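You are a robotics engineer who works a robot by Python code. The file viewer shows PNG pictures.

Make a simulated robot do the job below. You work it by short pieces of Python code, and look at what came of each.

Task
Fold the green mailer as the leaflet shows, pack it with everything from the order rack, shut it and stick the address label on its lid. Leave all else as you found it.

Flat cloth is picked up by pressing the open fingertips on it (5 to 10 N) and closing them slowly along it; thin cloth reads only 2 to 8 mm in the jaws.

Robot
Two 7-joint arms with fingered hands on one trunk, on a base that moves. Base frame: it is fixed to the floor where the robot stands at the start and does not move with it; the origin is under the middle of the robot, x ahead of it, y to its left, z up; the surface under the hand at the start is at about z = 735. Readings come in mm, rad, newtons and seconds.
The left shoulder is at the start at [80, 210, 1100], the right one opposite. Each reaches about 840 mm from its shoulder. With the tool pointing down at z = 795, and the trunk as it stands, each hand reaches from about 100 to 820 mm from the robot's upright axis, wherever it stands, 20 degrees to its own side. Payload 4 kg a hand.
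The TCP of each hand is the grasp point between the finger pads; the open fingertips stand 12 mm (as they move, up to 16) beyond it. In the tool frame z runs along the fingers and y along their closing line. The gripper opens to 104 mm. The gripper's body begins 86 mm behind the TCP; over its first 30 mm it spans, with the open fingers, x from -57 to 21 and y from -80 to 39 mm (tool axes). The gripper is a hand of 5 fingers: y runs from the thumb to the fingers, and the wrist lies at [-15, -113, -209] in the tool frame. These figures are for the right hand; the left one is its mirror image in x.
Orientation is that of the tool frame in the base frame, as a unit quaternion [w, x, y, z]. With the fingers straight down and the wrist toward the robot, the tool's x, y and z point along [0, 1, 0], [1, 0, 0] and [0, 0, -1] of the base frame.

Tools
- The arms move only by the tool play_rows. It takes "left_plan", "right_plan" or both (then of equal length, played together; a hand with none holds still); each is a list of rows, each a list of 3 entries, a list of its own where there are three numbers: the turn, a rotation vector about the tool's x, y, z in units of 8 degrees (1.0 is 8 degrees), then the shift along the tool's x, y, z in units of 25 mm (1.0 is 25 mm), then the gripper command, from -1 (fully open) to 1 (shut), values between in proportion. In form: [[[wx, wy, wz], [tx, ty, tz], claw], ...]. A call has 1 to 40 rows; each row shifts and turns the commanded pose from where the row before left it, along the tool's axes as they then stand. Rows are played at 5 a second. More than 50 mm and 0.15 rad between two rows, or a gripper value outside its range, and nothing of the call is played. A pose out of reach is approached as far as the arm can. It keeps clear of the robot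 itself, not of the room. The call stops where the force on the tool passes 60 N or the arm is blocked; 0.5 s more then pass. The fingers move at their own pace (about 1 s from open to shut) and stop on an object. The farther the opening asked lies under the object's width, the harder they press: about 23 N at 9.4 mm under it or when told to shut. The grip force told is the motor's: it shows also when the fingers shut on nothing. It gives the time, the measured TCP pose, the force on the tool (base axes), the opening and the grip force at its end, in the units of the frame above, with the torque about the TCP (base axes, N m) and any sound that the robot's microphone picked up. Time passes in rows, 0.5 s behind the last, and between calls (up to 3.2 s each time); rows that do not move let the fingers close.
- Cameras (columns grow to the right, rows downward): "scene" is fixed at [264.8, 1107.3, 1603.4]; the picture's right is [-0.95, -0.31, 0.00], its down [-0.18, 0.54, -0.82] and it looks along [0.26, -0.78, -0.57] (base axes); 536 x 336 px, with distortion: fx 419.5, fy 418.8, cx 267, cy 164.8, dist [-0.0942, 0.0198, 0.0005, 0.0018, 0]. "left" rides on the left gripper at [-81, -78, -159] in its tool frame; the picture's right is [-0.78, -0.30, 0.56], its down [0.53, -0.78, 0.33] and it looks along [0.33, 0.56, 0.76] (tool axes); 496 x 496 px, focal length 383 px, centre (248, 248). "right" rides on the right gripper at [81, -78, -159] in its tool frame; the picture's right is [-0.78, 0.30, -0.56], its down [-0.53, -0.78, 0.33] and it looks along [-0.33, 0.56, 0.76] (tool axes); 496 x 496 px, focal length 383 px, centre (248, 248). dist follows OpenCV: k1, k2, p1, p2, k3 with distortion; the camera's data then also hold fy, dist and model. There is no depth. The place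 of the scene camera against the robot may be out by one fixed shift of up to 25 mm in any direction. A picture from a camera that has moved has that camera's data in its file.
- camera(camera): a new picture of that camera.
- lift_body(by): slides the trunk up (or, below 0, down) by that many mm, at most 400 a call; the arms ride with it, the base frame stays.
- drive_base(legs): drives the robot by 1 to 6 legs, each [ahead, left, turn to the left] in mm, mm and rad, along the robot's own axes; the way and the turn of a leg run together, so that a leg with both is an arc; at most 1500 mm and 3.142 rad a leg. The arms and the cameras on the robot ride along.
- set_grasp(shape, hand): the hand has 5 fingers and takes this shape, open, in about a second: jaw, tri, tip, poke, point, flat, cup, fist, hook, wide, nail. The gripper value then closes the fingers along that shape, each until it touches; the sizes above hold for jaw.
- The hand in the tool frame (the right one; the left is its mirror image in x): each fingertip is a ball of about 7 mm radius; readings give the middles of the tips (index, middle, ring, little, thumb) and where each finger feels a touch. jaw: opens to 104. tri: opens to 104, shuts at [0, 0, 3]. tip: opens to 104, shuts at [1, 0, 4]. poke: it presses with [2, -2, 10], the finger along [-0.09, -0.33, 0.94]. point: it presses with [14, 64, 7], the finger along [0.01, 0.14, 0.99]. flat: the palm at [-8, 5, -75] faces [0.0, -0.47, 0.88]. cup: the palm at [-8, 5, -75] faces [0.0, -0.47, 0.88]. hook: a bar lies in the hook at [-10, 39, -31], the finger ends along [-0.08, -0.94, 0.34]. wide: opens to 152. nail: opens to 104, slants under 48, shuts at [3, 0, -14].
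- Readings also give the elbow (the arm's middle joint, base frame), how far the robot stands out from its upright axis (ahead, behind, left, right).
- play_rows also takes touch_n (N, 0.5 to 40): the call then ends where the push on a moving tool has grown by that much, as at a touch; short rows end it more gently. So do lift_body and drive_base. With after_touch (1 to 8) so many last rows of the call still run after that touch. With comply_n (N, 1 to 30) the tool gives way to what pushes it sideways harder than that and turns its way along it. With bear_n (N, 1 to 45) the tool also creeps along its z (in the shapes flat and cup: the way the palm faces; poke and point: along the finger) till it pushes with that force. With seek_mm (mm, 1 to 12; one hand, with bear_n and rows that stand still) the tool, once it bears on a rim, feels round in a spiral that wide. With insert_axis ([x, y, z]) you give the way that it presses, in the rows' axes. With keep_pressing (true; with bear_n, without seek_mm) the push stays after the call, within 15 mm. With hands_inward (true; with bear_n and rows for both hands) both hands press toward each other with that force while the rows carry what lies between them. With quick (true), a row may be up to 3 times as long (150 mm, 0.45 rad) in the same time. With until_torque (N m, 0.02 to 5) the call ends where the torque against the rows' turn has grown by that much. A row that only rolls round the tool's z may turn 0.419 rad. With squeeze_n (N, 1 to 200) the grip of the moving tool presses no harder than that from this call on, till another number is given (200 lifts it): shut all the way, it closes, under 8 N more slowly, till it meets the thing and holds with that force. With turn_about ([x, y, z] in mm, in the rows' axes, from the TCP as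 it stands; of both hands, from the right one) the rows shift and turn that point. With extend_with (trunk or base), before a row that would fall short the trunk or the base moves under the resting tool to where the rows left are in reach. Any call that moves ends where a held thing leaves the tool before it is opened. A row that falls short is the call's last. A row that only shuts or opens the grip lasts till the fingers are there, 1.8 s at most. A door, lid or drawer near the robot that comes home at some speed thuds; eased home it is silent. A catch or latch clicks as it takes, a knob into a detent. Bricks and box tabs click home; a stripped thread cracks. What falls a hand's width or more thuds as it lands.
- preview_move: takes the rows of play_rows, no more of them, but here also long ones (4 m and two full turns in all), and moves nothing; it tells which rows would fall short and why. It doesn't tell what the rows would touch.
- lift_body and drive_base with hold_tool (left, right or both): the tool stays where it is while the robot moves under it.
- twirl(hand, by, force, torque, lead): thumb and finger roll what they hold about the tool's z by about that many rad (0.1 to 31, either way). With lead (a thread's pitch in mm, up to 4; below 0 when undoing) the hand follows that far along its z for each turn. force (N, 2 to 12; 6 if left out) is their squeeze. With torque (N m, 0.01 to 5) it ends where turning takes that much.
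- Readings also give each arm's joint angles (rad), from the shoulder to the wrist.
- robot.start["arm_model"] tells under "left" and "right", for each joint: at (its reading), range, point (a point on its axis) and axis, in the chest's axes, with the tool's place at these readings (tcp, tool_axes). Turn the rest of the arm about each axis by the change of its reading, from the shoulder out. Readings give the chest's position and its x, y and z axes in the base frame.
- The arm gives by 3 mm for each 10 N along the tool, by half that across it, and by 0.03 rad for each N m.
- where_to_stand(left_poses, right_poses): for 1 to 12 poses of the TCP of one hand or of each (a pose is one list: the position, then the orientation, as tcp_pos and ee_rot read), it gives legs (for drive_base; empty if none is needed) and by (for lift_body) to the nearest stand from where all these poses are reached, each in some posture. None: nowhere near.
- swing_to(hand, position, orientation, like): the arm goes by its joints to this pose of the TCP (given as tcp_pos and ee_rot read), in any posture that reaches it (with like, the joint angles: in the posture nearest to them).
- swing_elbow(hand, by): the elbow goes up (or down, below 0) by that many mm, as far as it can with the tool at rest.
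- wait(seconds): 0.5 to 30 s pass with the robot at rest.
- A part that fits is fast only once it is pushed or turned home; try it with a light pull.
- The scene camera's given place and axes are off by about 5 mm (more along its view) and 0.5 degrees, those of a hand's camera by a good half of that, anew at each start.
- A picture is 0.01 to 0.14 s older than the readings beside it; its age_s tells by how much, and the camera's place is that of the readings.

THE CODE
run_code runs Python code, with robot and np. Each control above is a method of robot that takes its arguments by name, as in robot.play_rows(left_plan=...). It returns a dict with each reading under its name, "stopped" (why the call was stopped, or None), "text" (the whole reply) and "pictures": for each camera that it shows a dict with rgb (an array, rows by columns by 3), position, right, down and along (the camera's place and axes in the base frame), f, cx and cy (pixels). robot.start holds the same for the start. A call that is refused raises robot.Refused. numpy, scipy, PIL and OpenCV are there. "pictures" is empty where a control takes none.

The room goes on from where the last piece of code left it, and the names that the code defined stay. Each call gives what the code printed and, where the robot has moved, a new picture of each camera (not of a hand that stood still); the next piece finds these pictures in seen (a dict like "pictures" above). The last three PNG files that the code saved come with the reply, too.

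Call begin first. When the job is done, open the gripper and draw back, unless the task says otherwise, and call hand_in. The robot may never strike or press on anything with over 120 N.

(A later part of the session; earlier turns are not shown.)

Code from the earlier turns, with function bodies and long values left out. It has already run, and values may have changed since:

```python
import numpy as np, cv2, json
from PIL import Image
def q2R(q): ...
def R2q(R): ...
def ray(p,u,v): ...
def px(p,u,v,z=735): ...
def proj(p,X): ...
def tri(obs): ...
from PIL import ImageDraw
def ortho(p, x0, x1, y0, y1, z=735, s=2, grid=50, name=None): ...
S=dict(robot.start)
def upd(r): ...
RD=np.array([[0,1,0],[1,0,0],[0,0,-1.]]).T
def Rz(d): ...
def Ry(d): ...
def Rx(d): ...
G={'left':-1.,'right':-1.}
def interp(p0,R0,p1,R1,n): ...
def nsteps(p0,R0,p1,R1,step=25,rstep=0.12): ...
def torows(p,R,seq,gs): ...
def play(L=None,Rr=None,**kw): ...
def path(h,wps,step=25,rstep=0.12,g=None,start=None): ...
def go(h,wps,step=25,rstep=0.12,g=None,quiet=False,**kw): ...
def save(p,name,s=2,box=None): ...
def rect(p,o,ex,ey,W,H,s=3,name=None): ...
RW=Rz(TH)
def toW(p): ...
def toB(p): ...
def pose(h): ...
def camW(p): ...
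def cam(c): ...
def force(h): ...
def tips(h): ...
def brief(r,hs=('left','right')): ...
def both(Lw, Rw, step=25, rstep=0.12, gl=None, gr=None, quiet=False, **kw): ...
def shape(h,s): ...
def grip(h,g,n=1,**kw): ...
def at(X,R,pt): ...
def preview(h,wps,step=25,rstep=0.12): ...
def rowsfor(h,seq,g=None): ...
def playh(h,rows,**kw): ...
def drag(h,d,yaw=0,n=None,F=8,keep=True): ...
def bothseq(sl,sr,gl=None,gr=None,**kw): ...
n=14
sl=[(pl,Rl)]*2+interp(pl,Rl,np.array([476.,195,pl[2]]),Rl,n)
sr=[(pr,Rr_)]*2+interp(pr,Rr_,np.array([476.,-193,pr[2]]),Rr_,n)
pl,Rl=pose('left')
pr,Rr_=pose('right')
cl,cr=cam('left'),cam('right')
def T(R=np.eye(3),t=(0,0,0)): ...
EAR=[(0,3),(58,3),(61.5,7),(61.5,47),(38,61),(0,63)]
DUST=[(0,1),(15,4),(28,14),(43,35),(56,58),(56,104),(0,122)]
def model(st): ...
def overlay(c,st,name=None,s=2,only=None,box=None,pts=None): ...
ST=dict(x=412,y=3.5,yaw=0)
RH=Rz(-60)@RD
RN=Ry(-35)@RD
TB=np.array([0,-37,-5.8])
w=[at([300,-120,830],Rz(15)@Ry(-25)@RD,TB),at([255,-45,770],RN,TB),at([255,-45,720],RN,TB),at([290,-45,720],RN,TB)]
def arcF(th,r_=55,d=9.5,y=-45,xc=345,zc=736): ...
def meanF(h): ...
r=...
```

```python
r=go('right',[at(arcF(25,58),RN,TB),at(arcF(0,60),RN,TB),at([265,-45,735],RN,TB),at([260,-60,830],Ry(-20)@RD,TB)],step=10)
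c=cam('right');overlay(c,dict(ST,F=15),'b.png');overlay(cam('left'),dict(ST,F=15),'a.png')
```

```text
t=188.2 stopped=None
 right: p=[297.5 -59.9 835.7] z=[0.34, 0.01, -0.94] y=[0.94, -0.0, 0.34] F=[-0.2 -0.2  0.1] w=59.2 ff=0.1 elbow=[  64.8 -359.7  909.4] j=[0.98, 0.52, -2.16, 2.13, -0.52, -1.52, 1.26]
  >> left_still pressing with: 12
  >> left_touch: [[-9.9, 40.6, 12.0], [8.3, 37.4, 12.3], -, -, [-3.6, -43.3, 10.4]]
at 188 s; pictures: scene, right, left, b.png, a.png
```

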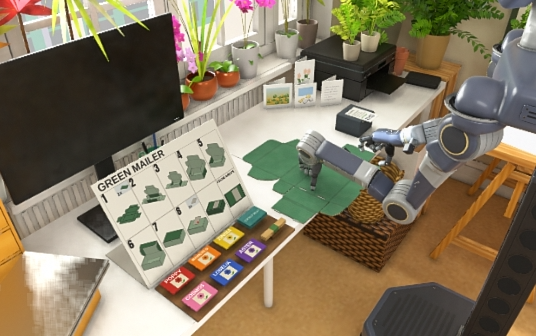

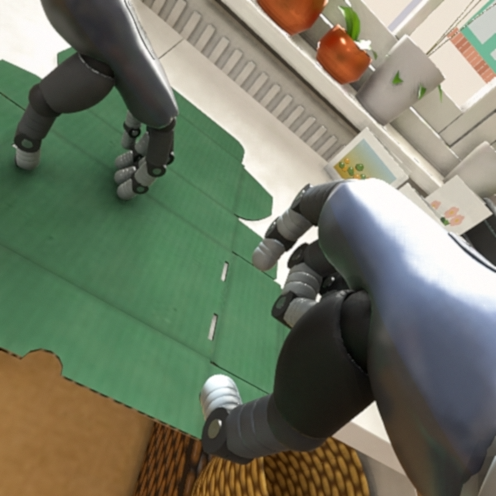

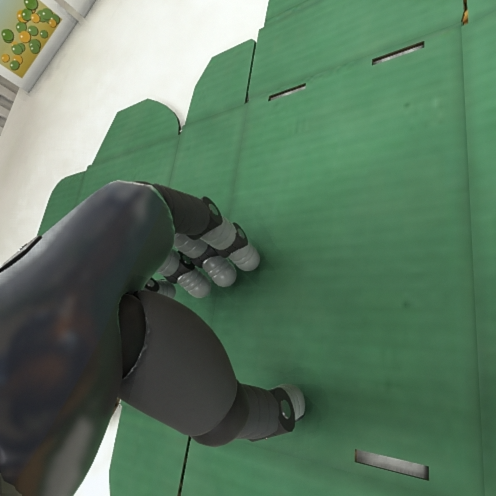

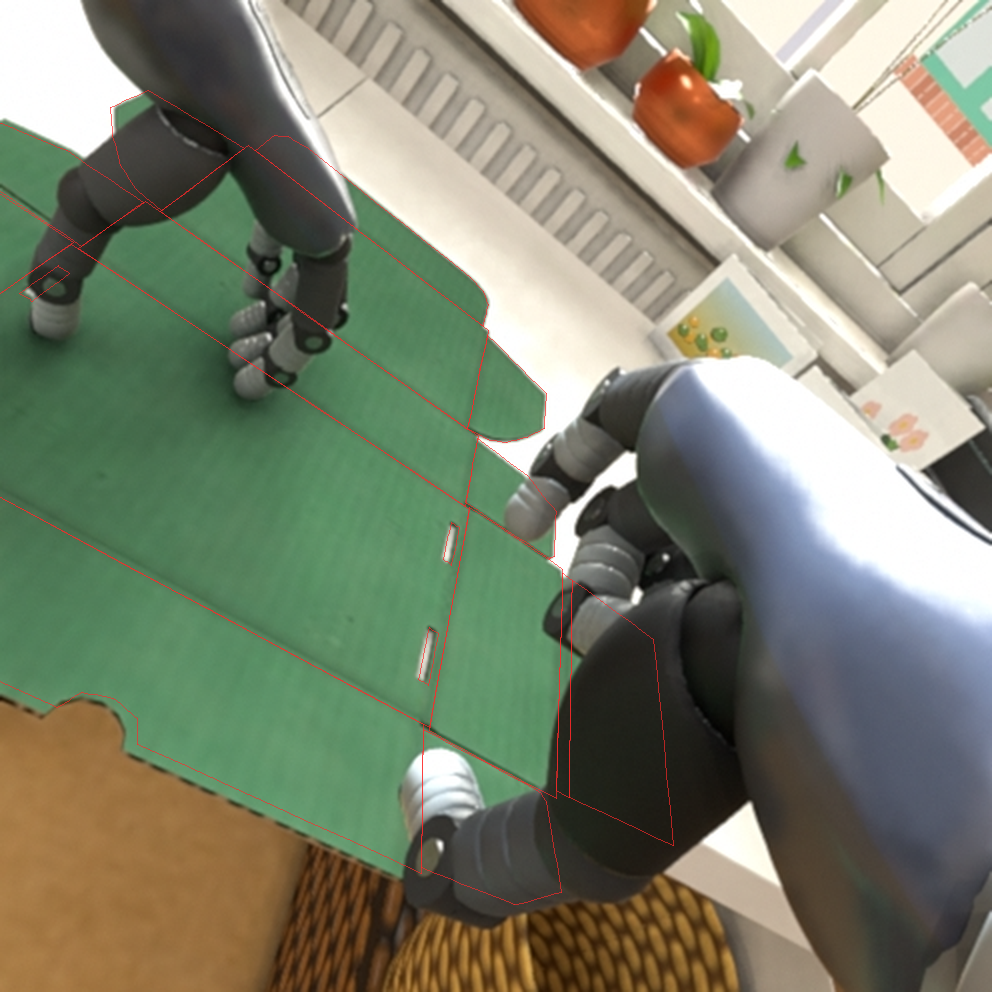

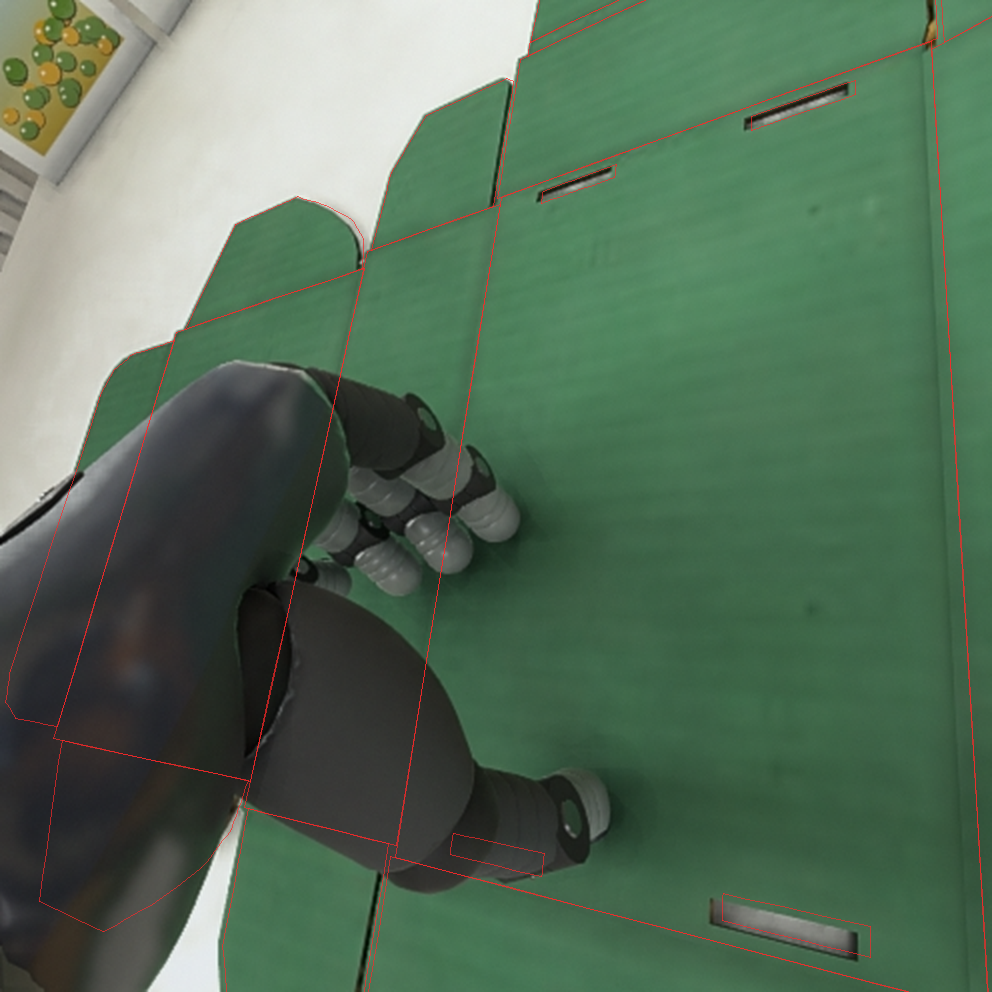

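```python
def hold(h,xy,R,F=25,z0=775,zt=735,lift=True):
    p,R0=pose(h);w=[]
    if lift and p[2]<z0-5:w.append(([p[0],p[1],z0],R0))
    w.append(([xy[0],xy[1],z0],R));go(h,w,quiet=True,step=20)
    r=go(h,[([xy[0],xy[1],zt],R)],step=4,touch_n=3,quiet=True)
    r=grip(h,G[h],5,bear_n=F,keep_pressing=True);brief(r,(h,));print(tips(h));return r
RH=Rz(-85)@RD
r=hold('left',(407,45),RH,25)
r=go('right',[at([262,-45,735],RN,TB),at(arcF(5,56),RN,TB)],step=12,quiet=True)
t0=5
for th in(30,60,90):
    r=go('right',[at(arcF(t,53),RN,TB) for t in np.linspace(t0,th,4)[1:]],step=8,quiet=True);t0=th;print(th,tips('right')[4],meanF('right'),force('left'),r.get('right_touch'))
overlay(cam('right'),dict(ST,F=90),'b.png');overlay(cam('left'),dict(ST,F=90),'a.png')
```

```text
t=193.2 stopped=None
 left: p=[407.5  44.5 748.6] z=[0.01, -0.01, -1.0] y=[0.09, -1.0, 0.01] F=[-4.8  1.9 24.6] w=60.8 ff=0.1 elbow=[119.2 161.  894.6] j=[-0.29, 0.52, 0.3, 1.21, 0.5, -1.62, -1.4]
  >> left_mean force: [-2.36, 2.4, 19.62]
  >> left_still pressing with: 25
  >> left_touch: [[-10.0, 40.3, 11.0], [8.0, 36.9, 10.6], -, -, [-3.5, -45.0, 11.5]]
  >> right_mean force: [-0.02, -0.15, 0.01]
[[404.6   6.8 744.7]
 [422.1   7.5 746.3]
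 [437.    8.4 748.7]
 [452.9   9.3 761.6]
 [403.   83.6 745.2]]
30 [293.9 -44.  752. ] [-1.9 -1.3 -4.2] [-3.8  3.3 25.1] [None, None, None, None, [0.0, -34.6, -8.8]]
60 [308.1 -45.9 776.8] [-2.3 -0.9 -4.2] [-2.5  0.9 25.1] [None, None, None, None, [-0.4, -32.6, -6.4]]
90 [334.5 -43.6 790.2] [-2.7 -1.  -1.5] [-1.7  1.8 24.4] [None, None, None, None, [0.2, -31.8, -3.7]]
at 204 s; pictures: scene, right, left, b.png, a.png
```

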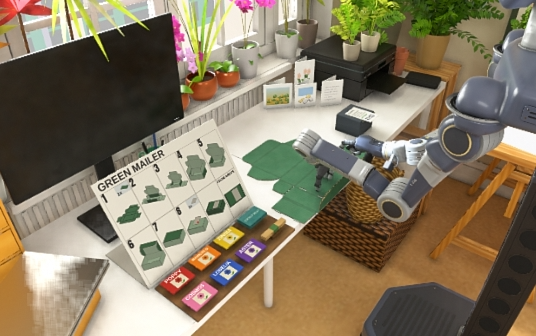

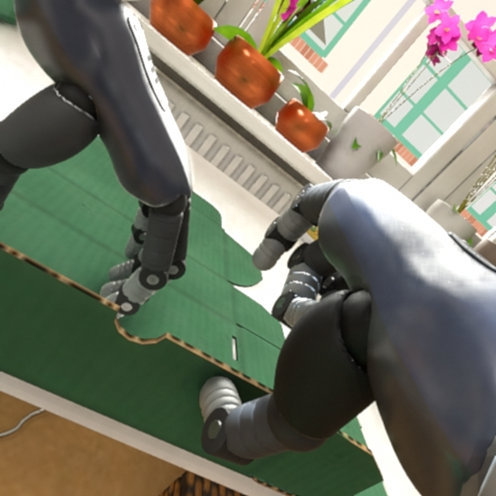

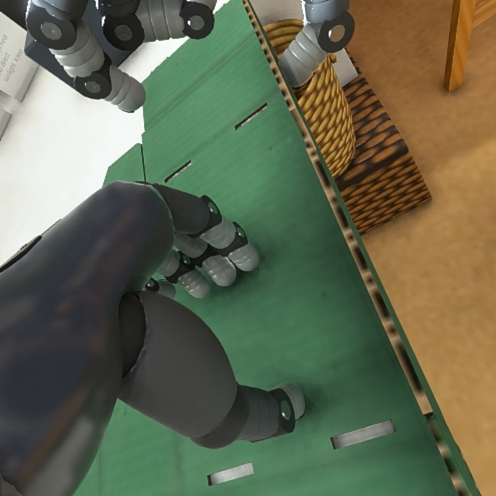

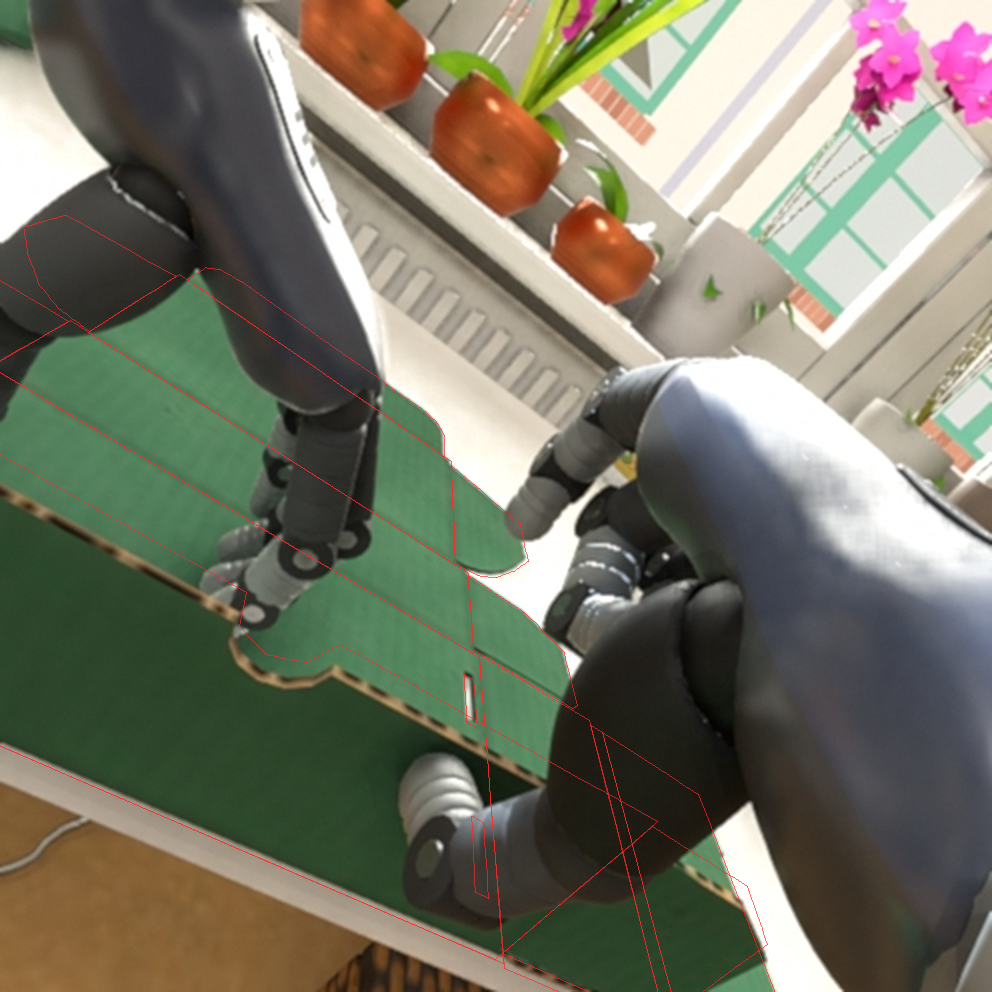

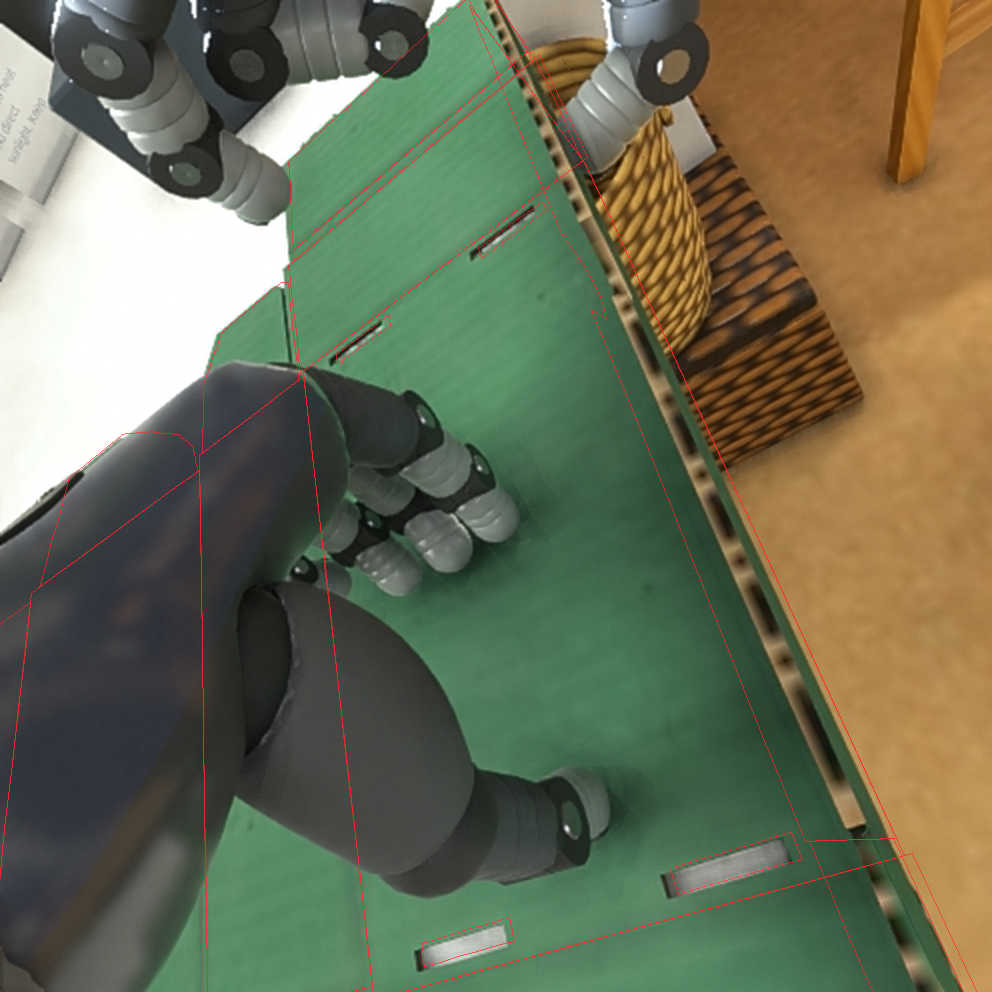

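```python
r=go('right',[at(arcF(t,52),RN,TB) for t in (100,110,117)],step=6,quiet=True);print(tips('right')[4],meanF('right'),force('left'),r.get('right_touch'))
c1=cam('left')
r=go('right',[at(arcF(t,52),RN,TB) for t in (100,80,60)],step=8,quiet=True)
upd(robot.wait(seconds=2))
c2=cam('left')
def fitang(c,st,key,panel,vi,uv,rng):
    best=None
    for a in rng:
        W=model(dict(st,**{key:a}))[1][panel];q=proj(c,W[list(vi)])
        d=q[1]-q[0];d/=np.linalg.norm(d);e=abs(np.cross(d,np.array(uv)-q[0]))
        if best is None or e<best[0]:best=(e,a)
    return best
A=overlay(c1,dict(ST,F=114),s=1.5);B=overlay(c2,dict(ST,F=90),s=1.5)
Image.fromarray(np.hstack([np.array(A),np.array(B)])).save('a.png')
```

```text
[357.7 -45.  787.1] [-4.3  0.8  0.8] [-1.8  0.3 25.4] [None, None, None, None, [-2.7, -37.0, 4.0]]
at 210 s; pictures: scene, right, a.png
```

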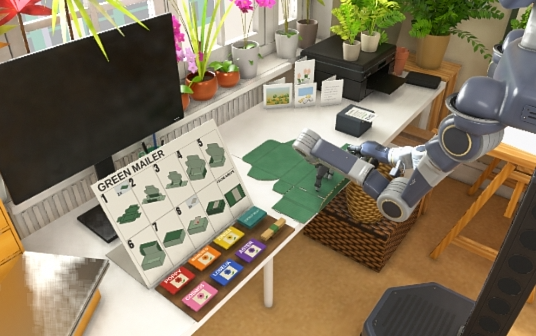

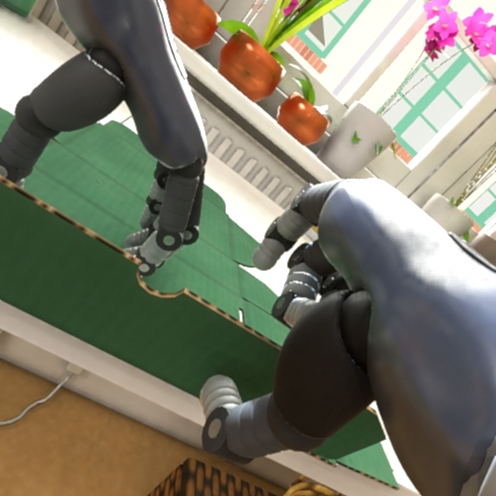

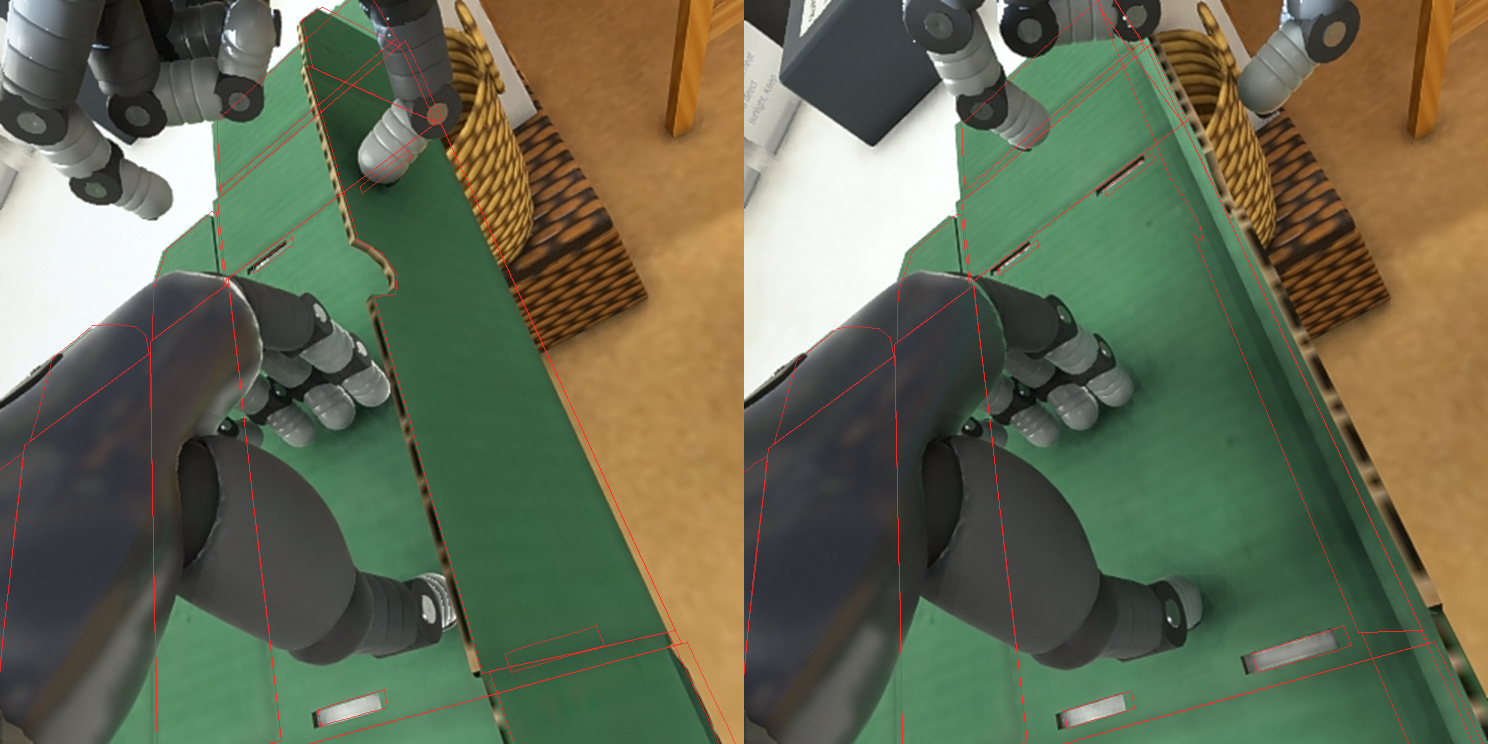

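```python
c=cam('left')
def multi(c,sts,name,s=2,only=None,box=None):
    I=Image.fromarray(c['rgb']).resize((int(c['rgb'].shape[1]*s),int(c['rgb'].shape[0]*s)),Image.LANCZOS);d=ImageDraw.Draw(I,'RGBA')
    cols=[(255,0,0,200),(255,255,0,200),(0,255,255,200),(255,0,255,200),(255,255,255,200)]
    for st,col in zip(sts,cols):
      for n,P_ in model(st)[1].items():
        if only and n not in only:continue
        for a,b in zip(P_,np.roll(P_,-1,0)):
            X=np.linspace(a,b,8);ok=(X-c['position'])@c['along']>15
            if ok.sum()<2:continue
            uv=(proj(c,X[ok])+.5)*s;d.line([tuple(x) for x in uv],fill=col,width=1)
    if box:I=I.crop([int(b*s) for b in box])
    if name:I.save(name)
    return I
ST.update(x=413.5,y=3)
multi(c,[dict(ST,F=a) for a in(75,80,85)],'a.png',only=['F','slot01','slot0-1'])
r=hold('left',(428,45),RH,25)
r=go('right',[at(arcF(t,52),RN,TB) for t in (80,100,112,120,127)],step=6,quiet=True);print(tips('right')[4],meanF('right'),force('left'),r.get('right_touch'))
c1=cam('left')
r=go('right',[at(arcF(t,52),RN,TB) for t in (100,80,65)],step=8,quiet=True)
upd(robot.wait(seconds=3))
c2=cam('left')
multi(c1,[dict(ST,F=a) for a in(120,125,130)],'b.png',only=['F','slot01','slot0-1'])
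multi(c2,[dict(ST,F=a) for a in(80,85,90)],'c.png',only=['F','slot01','slot0-1'])
```

```text
t=214.5 stopped=None
 left: p=[427.9  44.1 749.5] z=[0.0, -0.0, -1.0] y=[0.08, -1.0, 0.0] F=[-2.8  0.8 24.5] w=61.2 ff=0.0 elbow=[139.8 159.  905.7] j=[-0.26, 0.6, 0.28, 1.1, 0.49, -1.6, -1.43]
  >> left_mean force: [-1.78, 1.25, 20.16]
  >> left_still pressing with: 25
  >> left_touch: [[-9.8, 39.1, 10.7], [9.4, 36.9, 10.7], -, -, [-3.9, -44.7, 10.3]]
  >> right_mean force: [0.02, -0.21, -0.1]
[[425.2   6.  745.4]
 [441.9   7.  746.4]
 [456.9   7.5 749.2]
 [472.9   8.2 762. ]
 [424.7  84.3 746.2]]
[365.9 -45.1 784.3] [-3.5 -0.5  1.7] [-2.5  0.9 25.9] [None, None, None, None, [-4.3, -36.9, 3.1]]
at 224 s; pictures: scene, right, left, a.png, b.png, c.png
```

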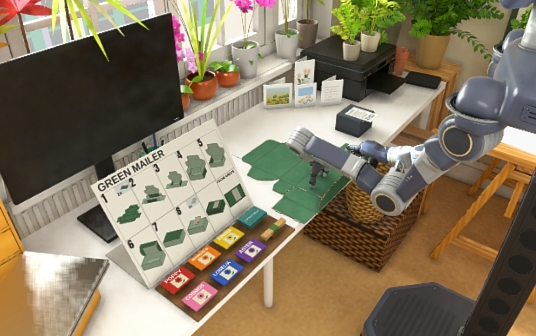

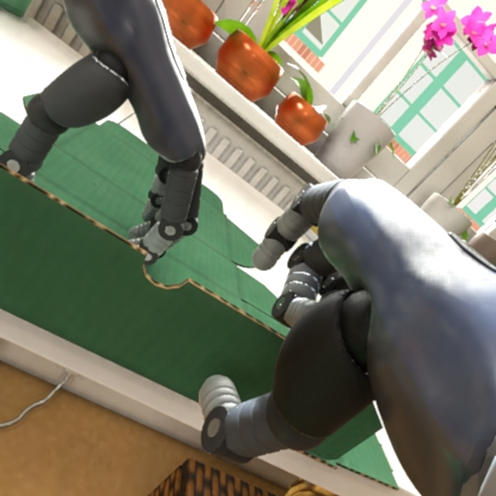

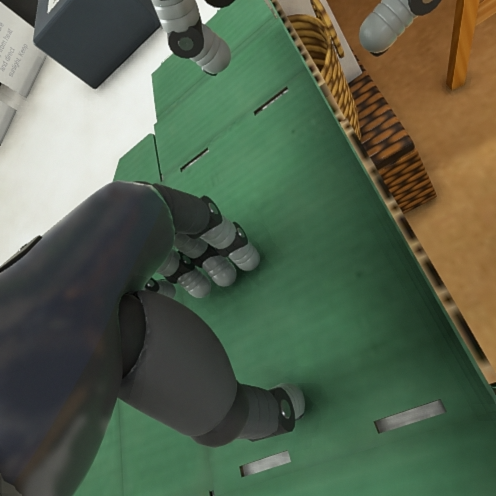

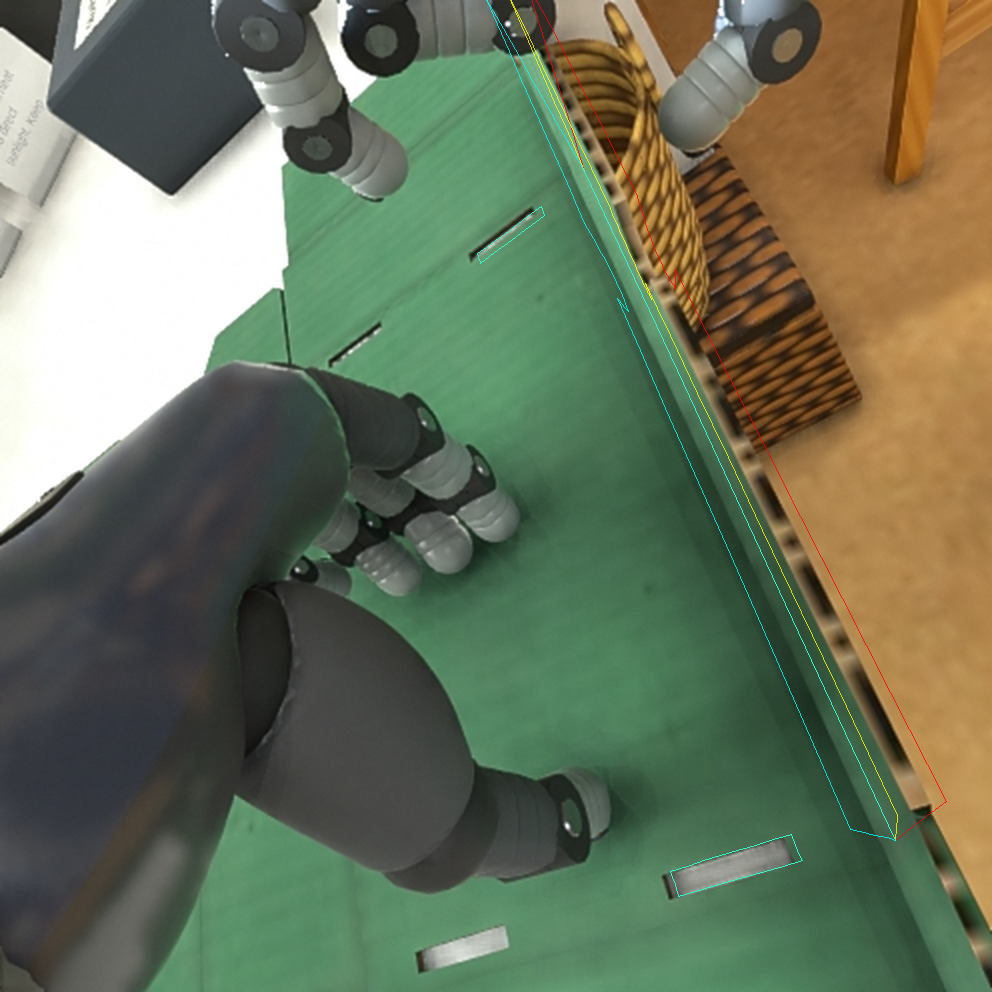

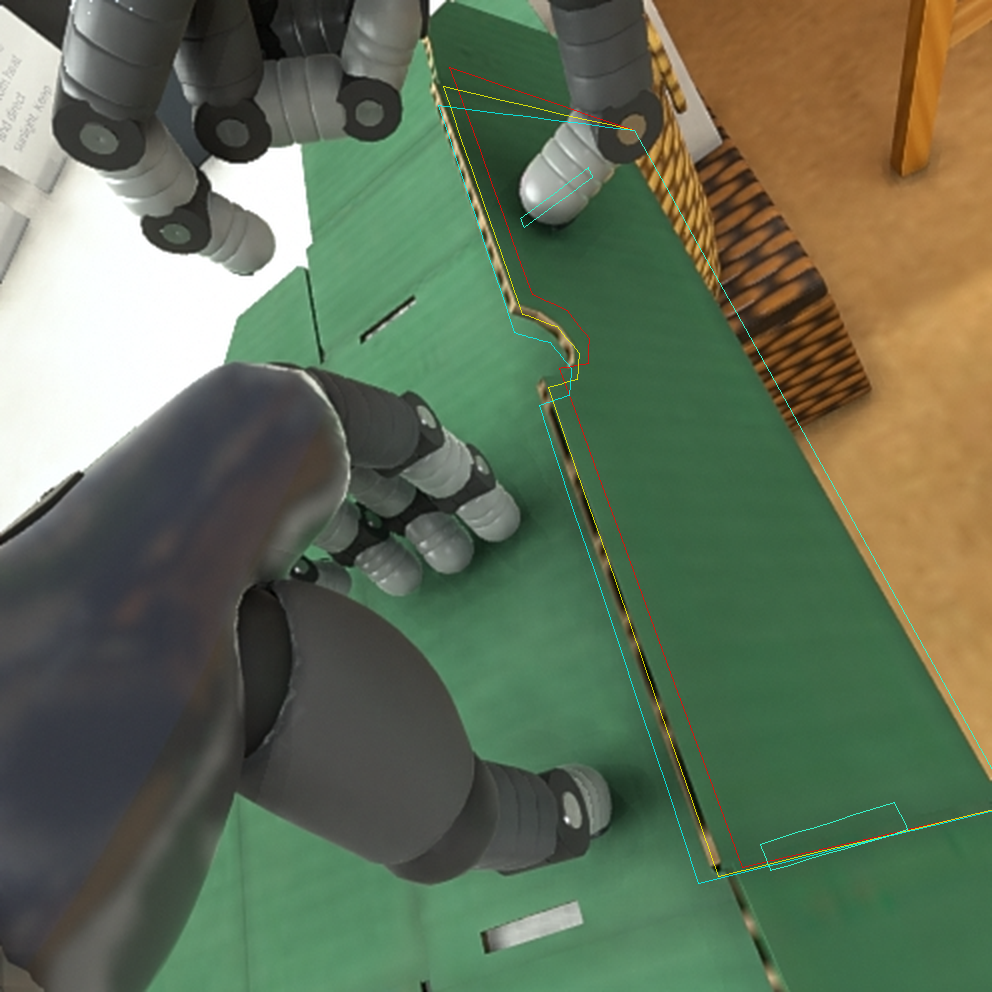

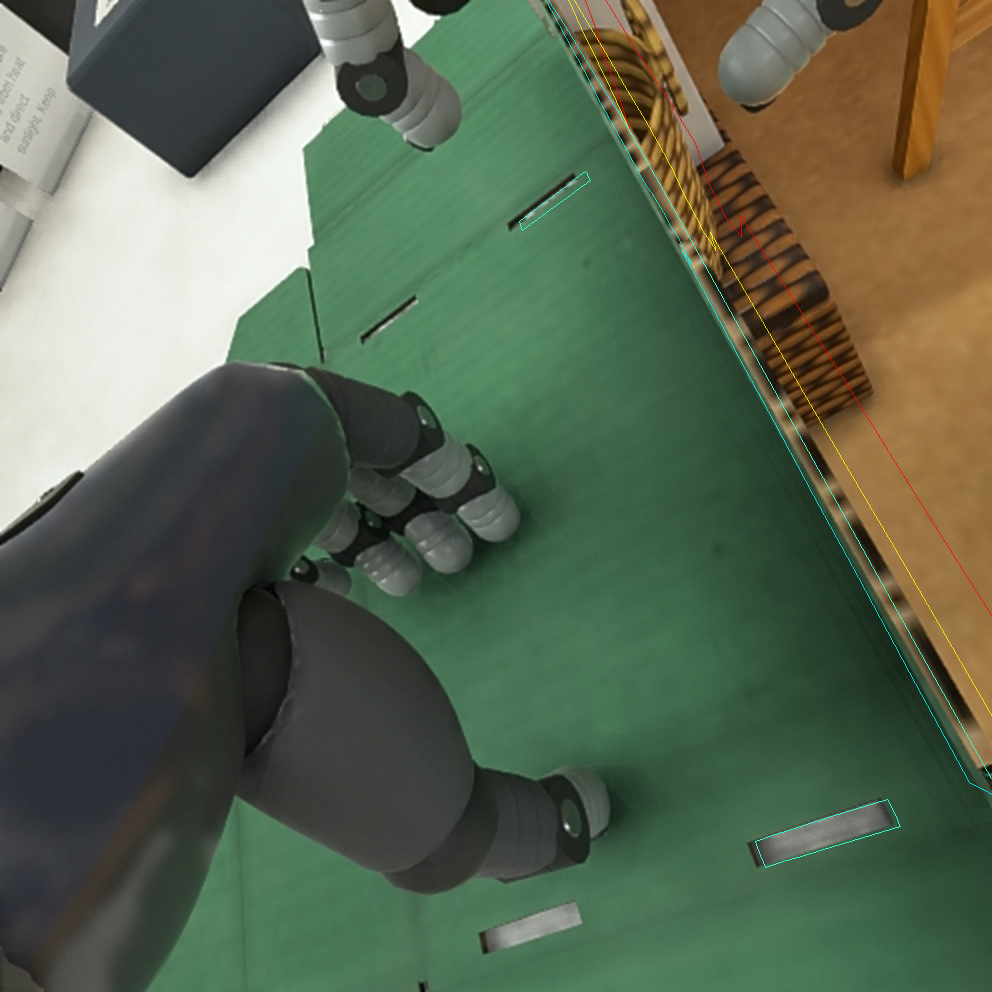

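```python
ST.update(F=88)
r=go('right',[at([280,-45,790],RN,TB)],quiet=True)
grip('right',-1,3);print(S['right_fingertips'])
TB1=np.array([-0.2,-59.2,1.6])
def arcB(th,r_=129,d=10,y=-45,xc=480,zc=736): return arcF(th,r_,d,y,xc,zc)
for yaw,pit in[(0,70),(20,70),(20,60),(35,65)]:
    RN2=Rz(yaw)@Ry(-pit)@RD
    w=[at([300,-45,760],RN2,TB1),at([320,-45,722],RN2,TB1),at([351,-45,722],RN2,TB1)]+[at(arcB(t),RN2,TB1) for t in(20,40,65)]
    print(yaw,pit);preview('right',w)
```

```text
[[-0.1, 56.7, 3.4], [-8.7, -4.0, -47.0], [-24.9, -6.8, -54.9], [-37.1, -8.0, -62.0], [0.2, -59.2, 2.6]]
0 70
every row is in reach
20 70
right hand would fall short: row 1, 2 (row 1: joint 3 at its end (1 is at the shoulder); short by 4.0 mm and 0.297 rad; another posture of the arm reaches the last pose; with extend_with the robot looks for a place from which the rows are in reach)
20 60
right hand would fall short: row 1 (row 1: joint 3 at its end (1 is at the shoulder); short by 3.0 mm and 0.122 rad; another posture of the arm reaches the last pose; with extend_with the robot looks for a place from which the rows are in reach)
35 65
right hand would fall short: row 1, 2 (row 1: joint 3 at its end (1 is at the shoulder); short by 7.0 mm and 0.419 rad; another posture of the arm reaches the last pose; with extend_with the robot looks for a place from which the rows are in reach)
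at 226 s; pictures: scene, right
```

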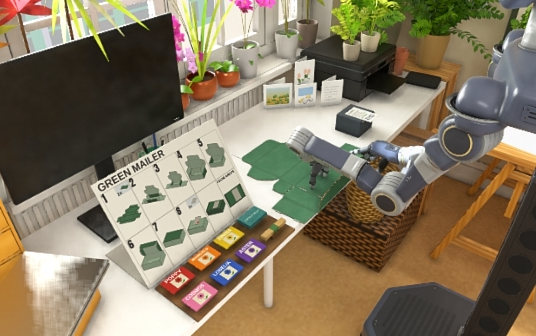

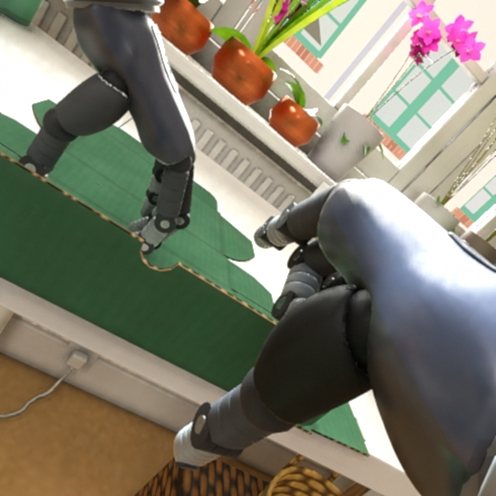

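```python
grip('right',-0.75,3);TB1=np.array(S['right_fingertips'][4]);print(TB1)
r=go('left',[([428,45,830],RH),([520,100,800],RH)],quiet=True)
r=hold('left',(520,100),RH,25)
RN2=Ry(-70)@RD
r=go('right',[at([300,-45,760],RN2,TB1),at([320,-45,720],RN2,TB1)],step=15)
r=go('right',[at([351,-45,720],RN2,TB1)],step=4,touch_n=3);print(tips('right'))
```

```text
[ -0.3 -51.9   2.3]
t=234.9 stopped=None
 left: p=[520.6  99.3 750.6] z=[0.01, -0.0, -1.0] y=[0.08, -1.0, 0.0] F=[-5.7  2.4 26.2] w=64.1 ff=0.1 elbow=[228.1 189.1 979.7] j=[-0.04, 0.97, 0.24, 0.48, 0.46, -1.45, -1.64]
  >> left_mean force: [-2.69, 1.61, 18.88]
  >> left_still pressing with: 25
  >> left_touch: [[-10.4, 39.8, 12.3], [7.8, 37.2, 12.4], -, -, [-5.4, -44.4, 12.1]]
  >> right_mean force: [0.25, -0.05, 0.14]
[[516.4  62.  747.1]
 [534.3  62.3 746.4]
 [549.7  62.8 750.6]
 [565.6  63.5 763.6]
 [515.9 138.7 747.1]]
t=237.8 stopped=None
 right: p=[336.5 -44.4 769.9] z=[0.94, -0.0, -0.34] y=[0.34, -0.0, 0.94] F=[-0.4 -0.4  0. ] w=93.8 ff=0.1 elbow=[  68.8 -314.5  889.5] j=[0.77, 0.39, -2.36, 1.22, -1.56, -1.63, 2.19]
  >> left_still pressing with: 25
  >> left_touch: [[-9.0, 40.6, 12.1], [8.0, 38.3, 11.9], -, -, [-4.2, -43.9, 11.8]]
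t=239.8 stopped=None
 right: p=[364.6 -45.4 770.3] z=[0.94, -0.0, -0.34] y=[0.34, -0.0, 0.94] F=[-0.8  0.   0.2] w=93.8 ff=0.2 elbow=[  76.1 -310.3  893.1] j=[0.7, 0.4, -2.22, 1.18, -1.57, -1.55, 2.22]
  >> left_still pressing with: 25
  >> left_touch: [[-10.8, 40.9, 12.5], [7.4, 38.1, 11.7], -, -, [-2.6, -42.9, 11.1]]
  >> right_touch: [-, [-10.9, 25.0, -21.7], -, -, -]
[[385.9 -45.6 817.9]
 [319.  -54.  782.6]
 [310.6 -70.2 782.6]
 [303.5 -82.4 783.9]
 [349.2 -45.4 719.6]]
at 240 s; pictures: scene, right, left
```

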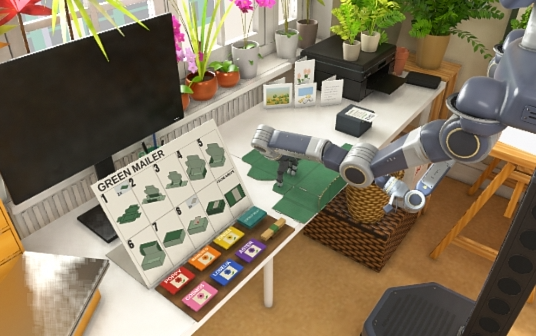

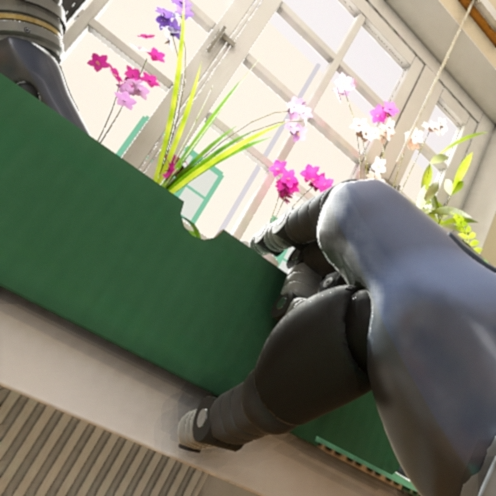

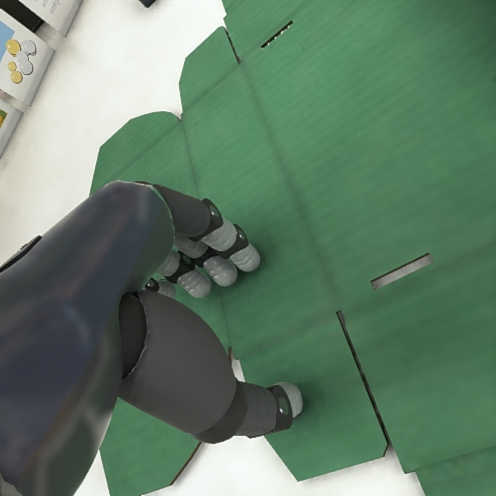

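```python
r=go('right',[at([351,-45,728],RN2,TB1)]+[at(arcB(t,rr),RN2,TB1) for t,rr in((8,128),(16,125),(25,123))],step=6,quiet=True);print(tips('right')[4],meanF('right'),force('left'),r.get('right_touch'))
save(cam('scene'),'a.png',4,(200,90,450,260));save(cam('left'),'b.png',1.5)
```

```text
[366.4 -45.  774.3] [-1.   0.6 -2.2] [ 0.5 -2.  26.5] [None, None, None, None, [1.1, -46.0, -3.2]]
at 244 s; pictures: scene, right, a.png, b.png
```

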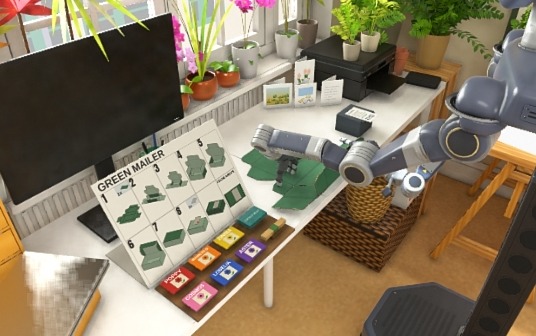

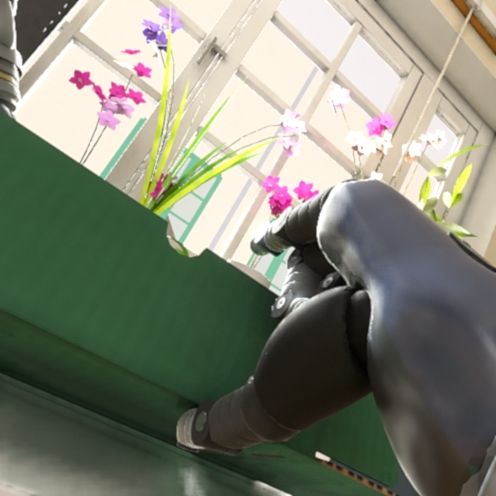

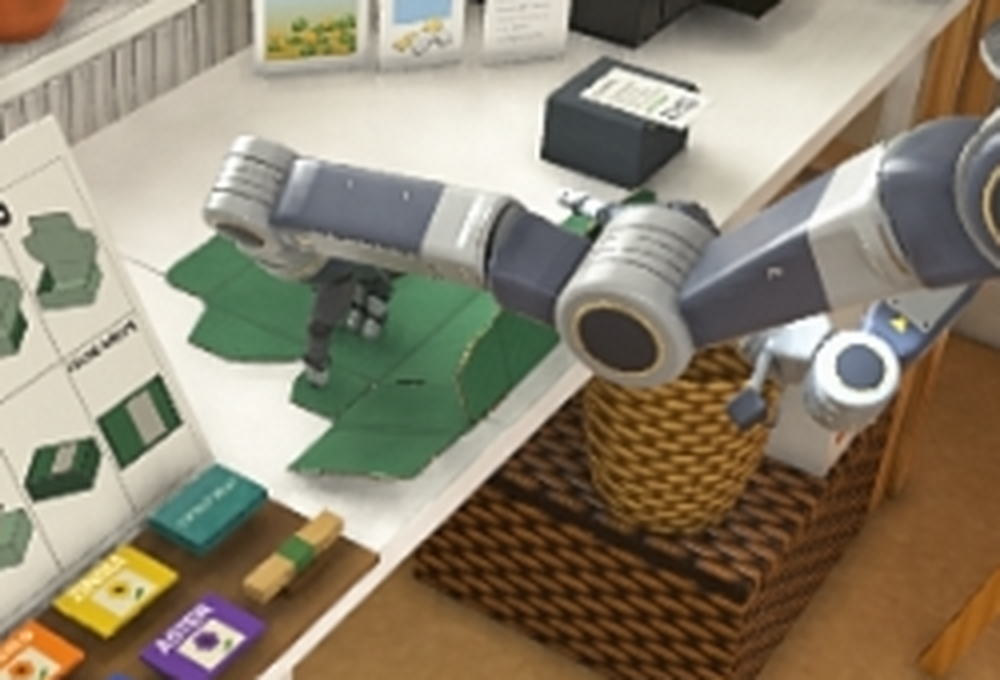

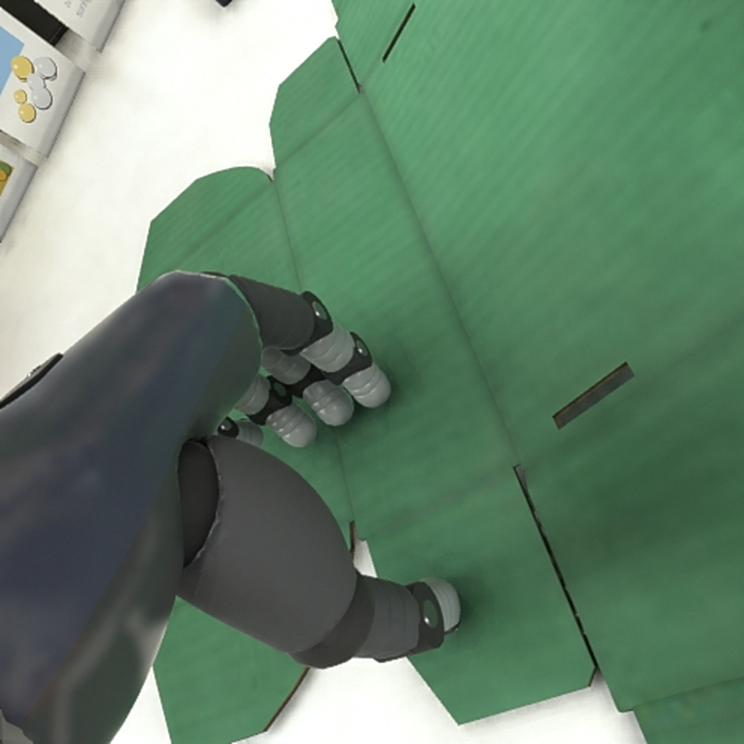

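```python
r=go('right',[at(arcB(t,122),RN2,TB1) for t in(35,45,55)],step=8,quiet=True);print(tips('right')[4],meanF('right'),force('left'),r.get('right_touch'))
save(cam('scene'),'a.png',4,(200,90,450,260));save(cam('left'),'b.png',1.5)
```

```text
[399.5 -43.4 831. ] [-1.  -0.6 -1.4] [-0.   1.5 23.6] [None, None, None, None, [-0.4, -46.3, 7.0]]
at 247 s; pictures: scene, right, a.png, b.png
```

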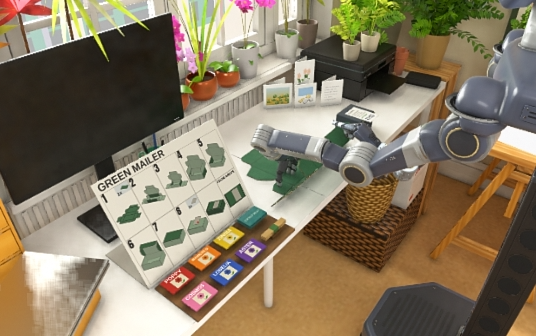

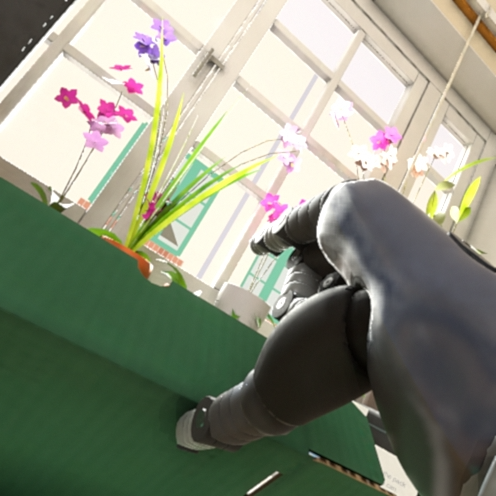

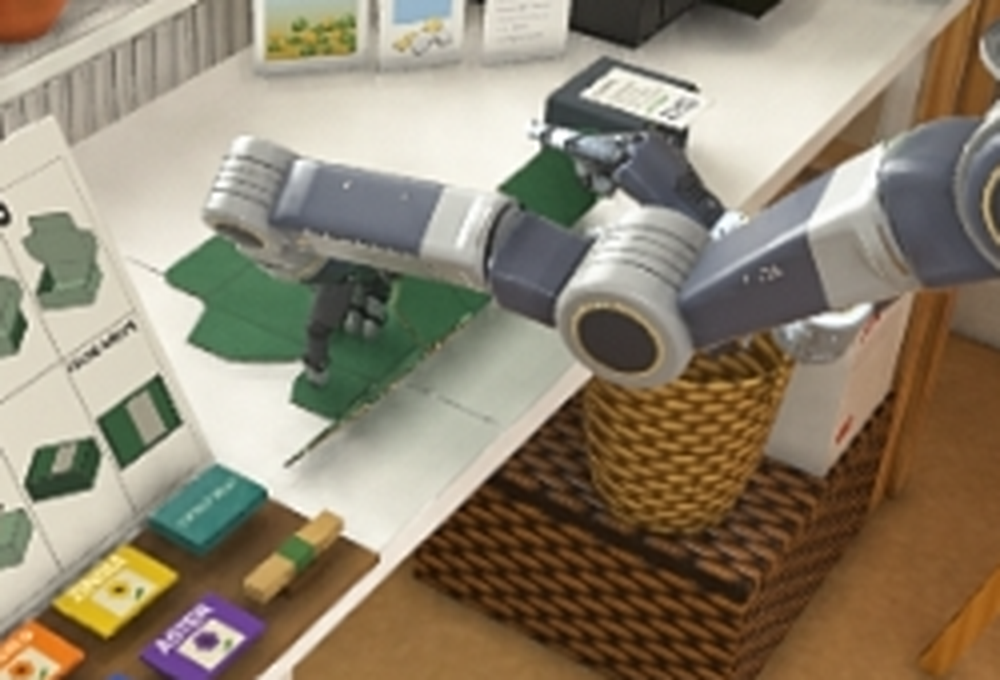

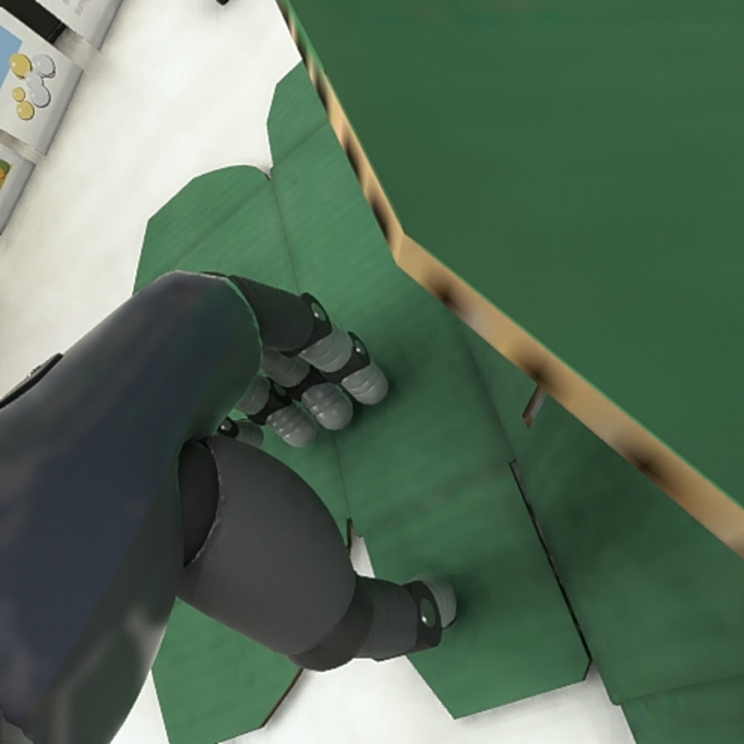

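```python
r=go('right',[at(arcB(t,123),RN2,TB1) for t in(45,35,25,15)]+[at([330,-45,750],RN2,TB1),at([290,-60,760],RN2,TB1),([300,-140,880],Rz(15)@Ry(-20)@RD)],step=12)
p,R=pose('left')
r=go('left',[(p+[0,0,15],R),(p+[10,20,60],R),(p+[0,40,150],R)],step=8)
cl,cr=cam('left'),cam('right')
save(cam('scene'),'c.png',4,(200,90,450,260));overlay(cl,ST,'a.png');overlay(cr,ST,'b.png')
```

```text
t=250.7 stopped=None
 right: p=[305.8 -63.9 815.8] z=[0.92, 0.01, -0.4] y=[0.4, 0.02, 0.92] F=[ 0.7  0.6 -0.4] w=93.2 ff=0.2 elbow=[ 165.  -327.8  946.6] j=[0.51, 0.71, -2.56, 1.56, -1.16, -1.96, 2.1]
  >> left_still pressing with: 25
  >> left_touch: [[-10.0, 41.1, 12.8], [7.6, 37.7, 12.4], -, -, [-4.2, -43.3, 10.2]]
  >> right hand out of reach, approached as far as the arm can: row 16 (row 16: joint 3, 6 at its end (1 is at the shoulder); short by 4.0 mm and 0.035 rad)
t=255.3 stopped=None
 left: p=[520.8 140.1 883.4] z=[0.01, -0.01, -1.0] y=[0.09, -1.0, 0.01] F=[-1.2  0.9  0.1] w=61.5 ff=0.1 elbow=[243.8 197.4 995.9] j=[0.01, 1.06, 0.23, 0.79, 0.46, -1.82, -1.48]
at 255 s; pictures: scene, right, left, c.png, a.png, b.png
```

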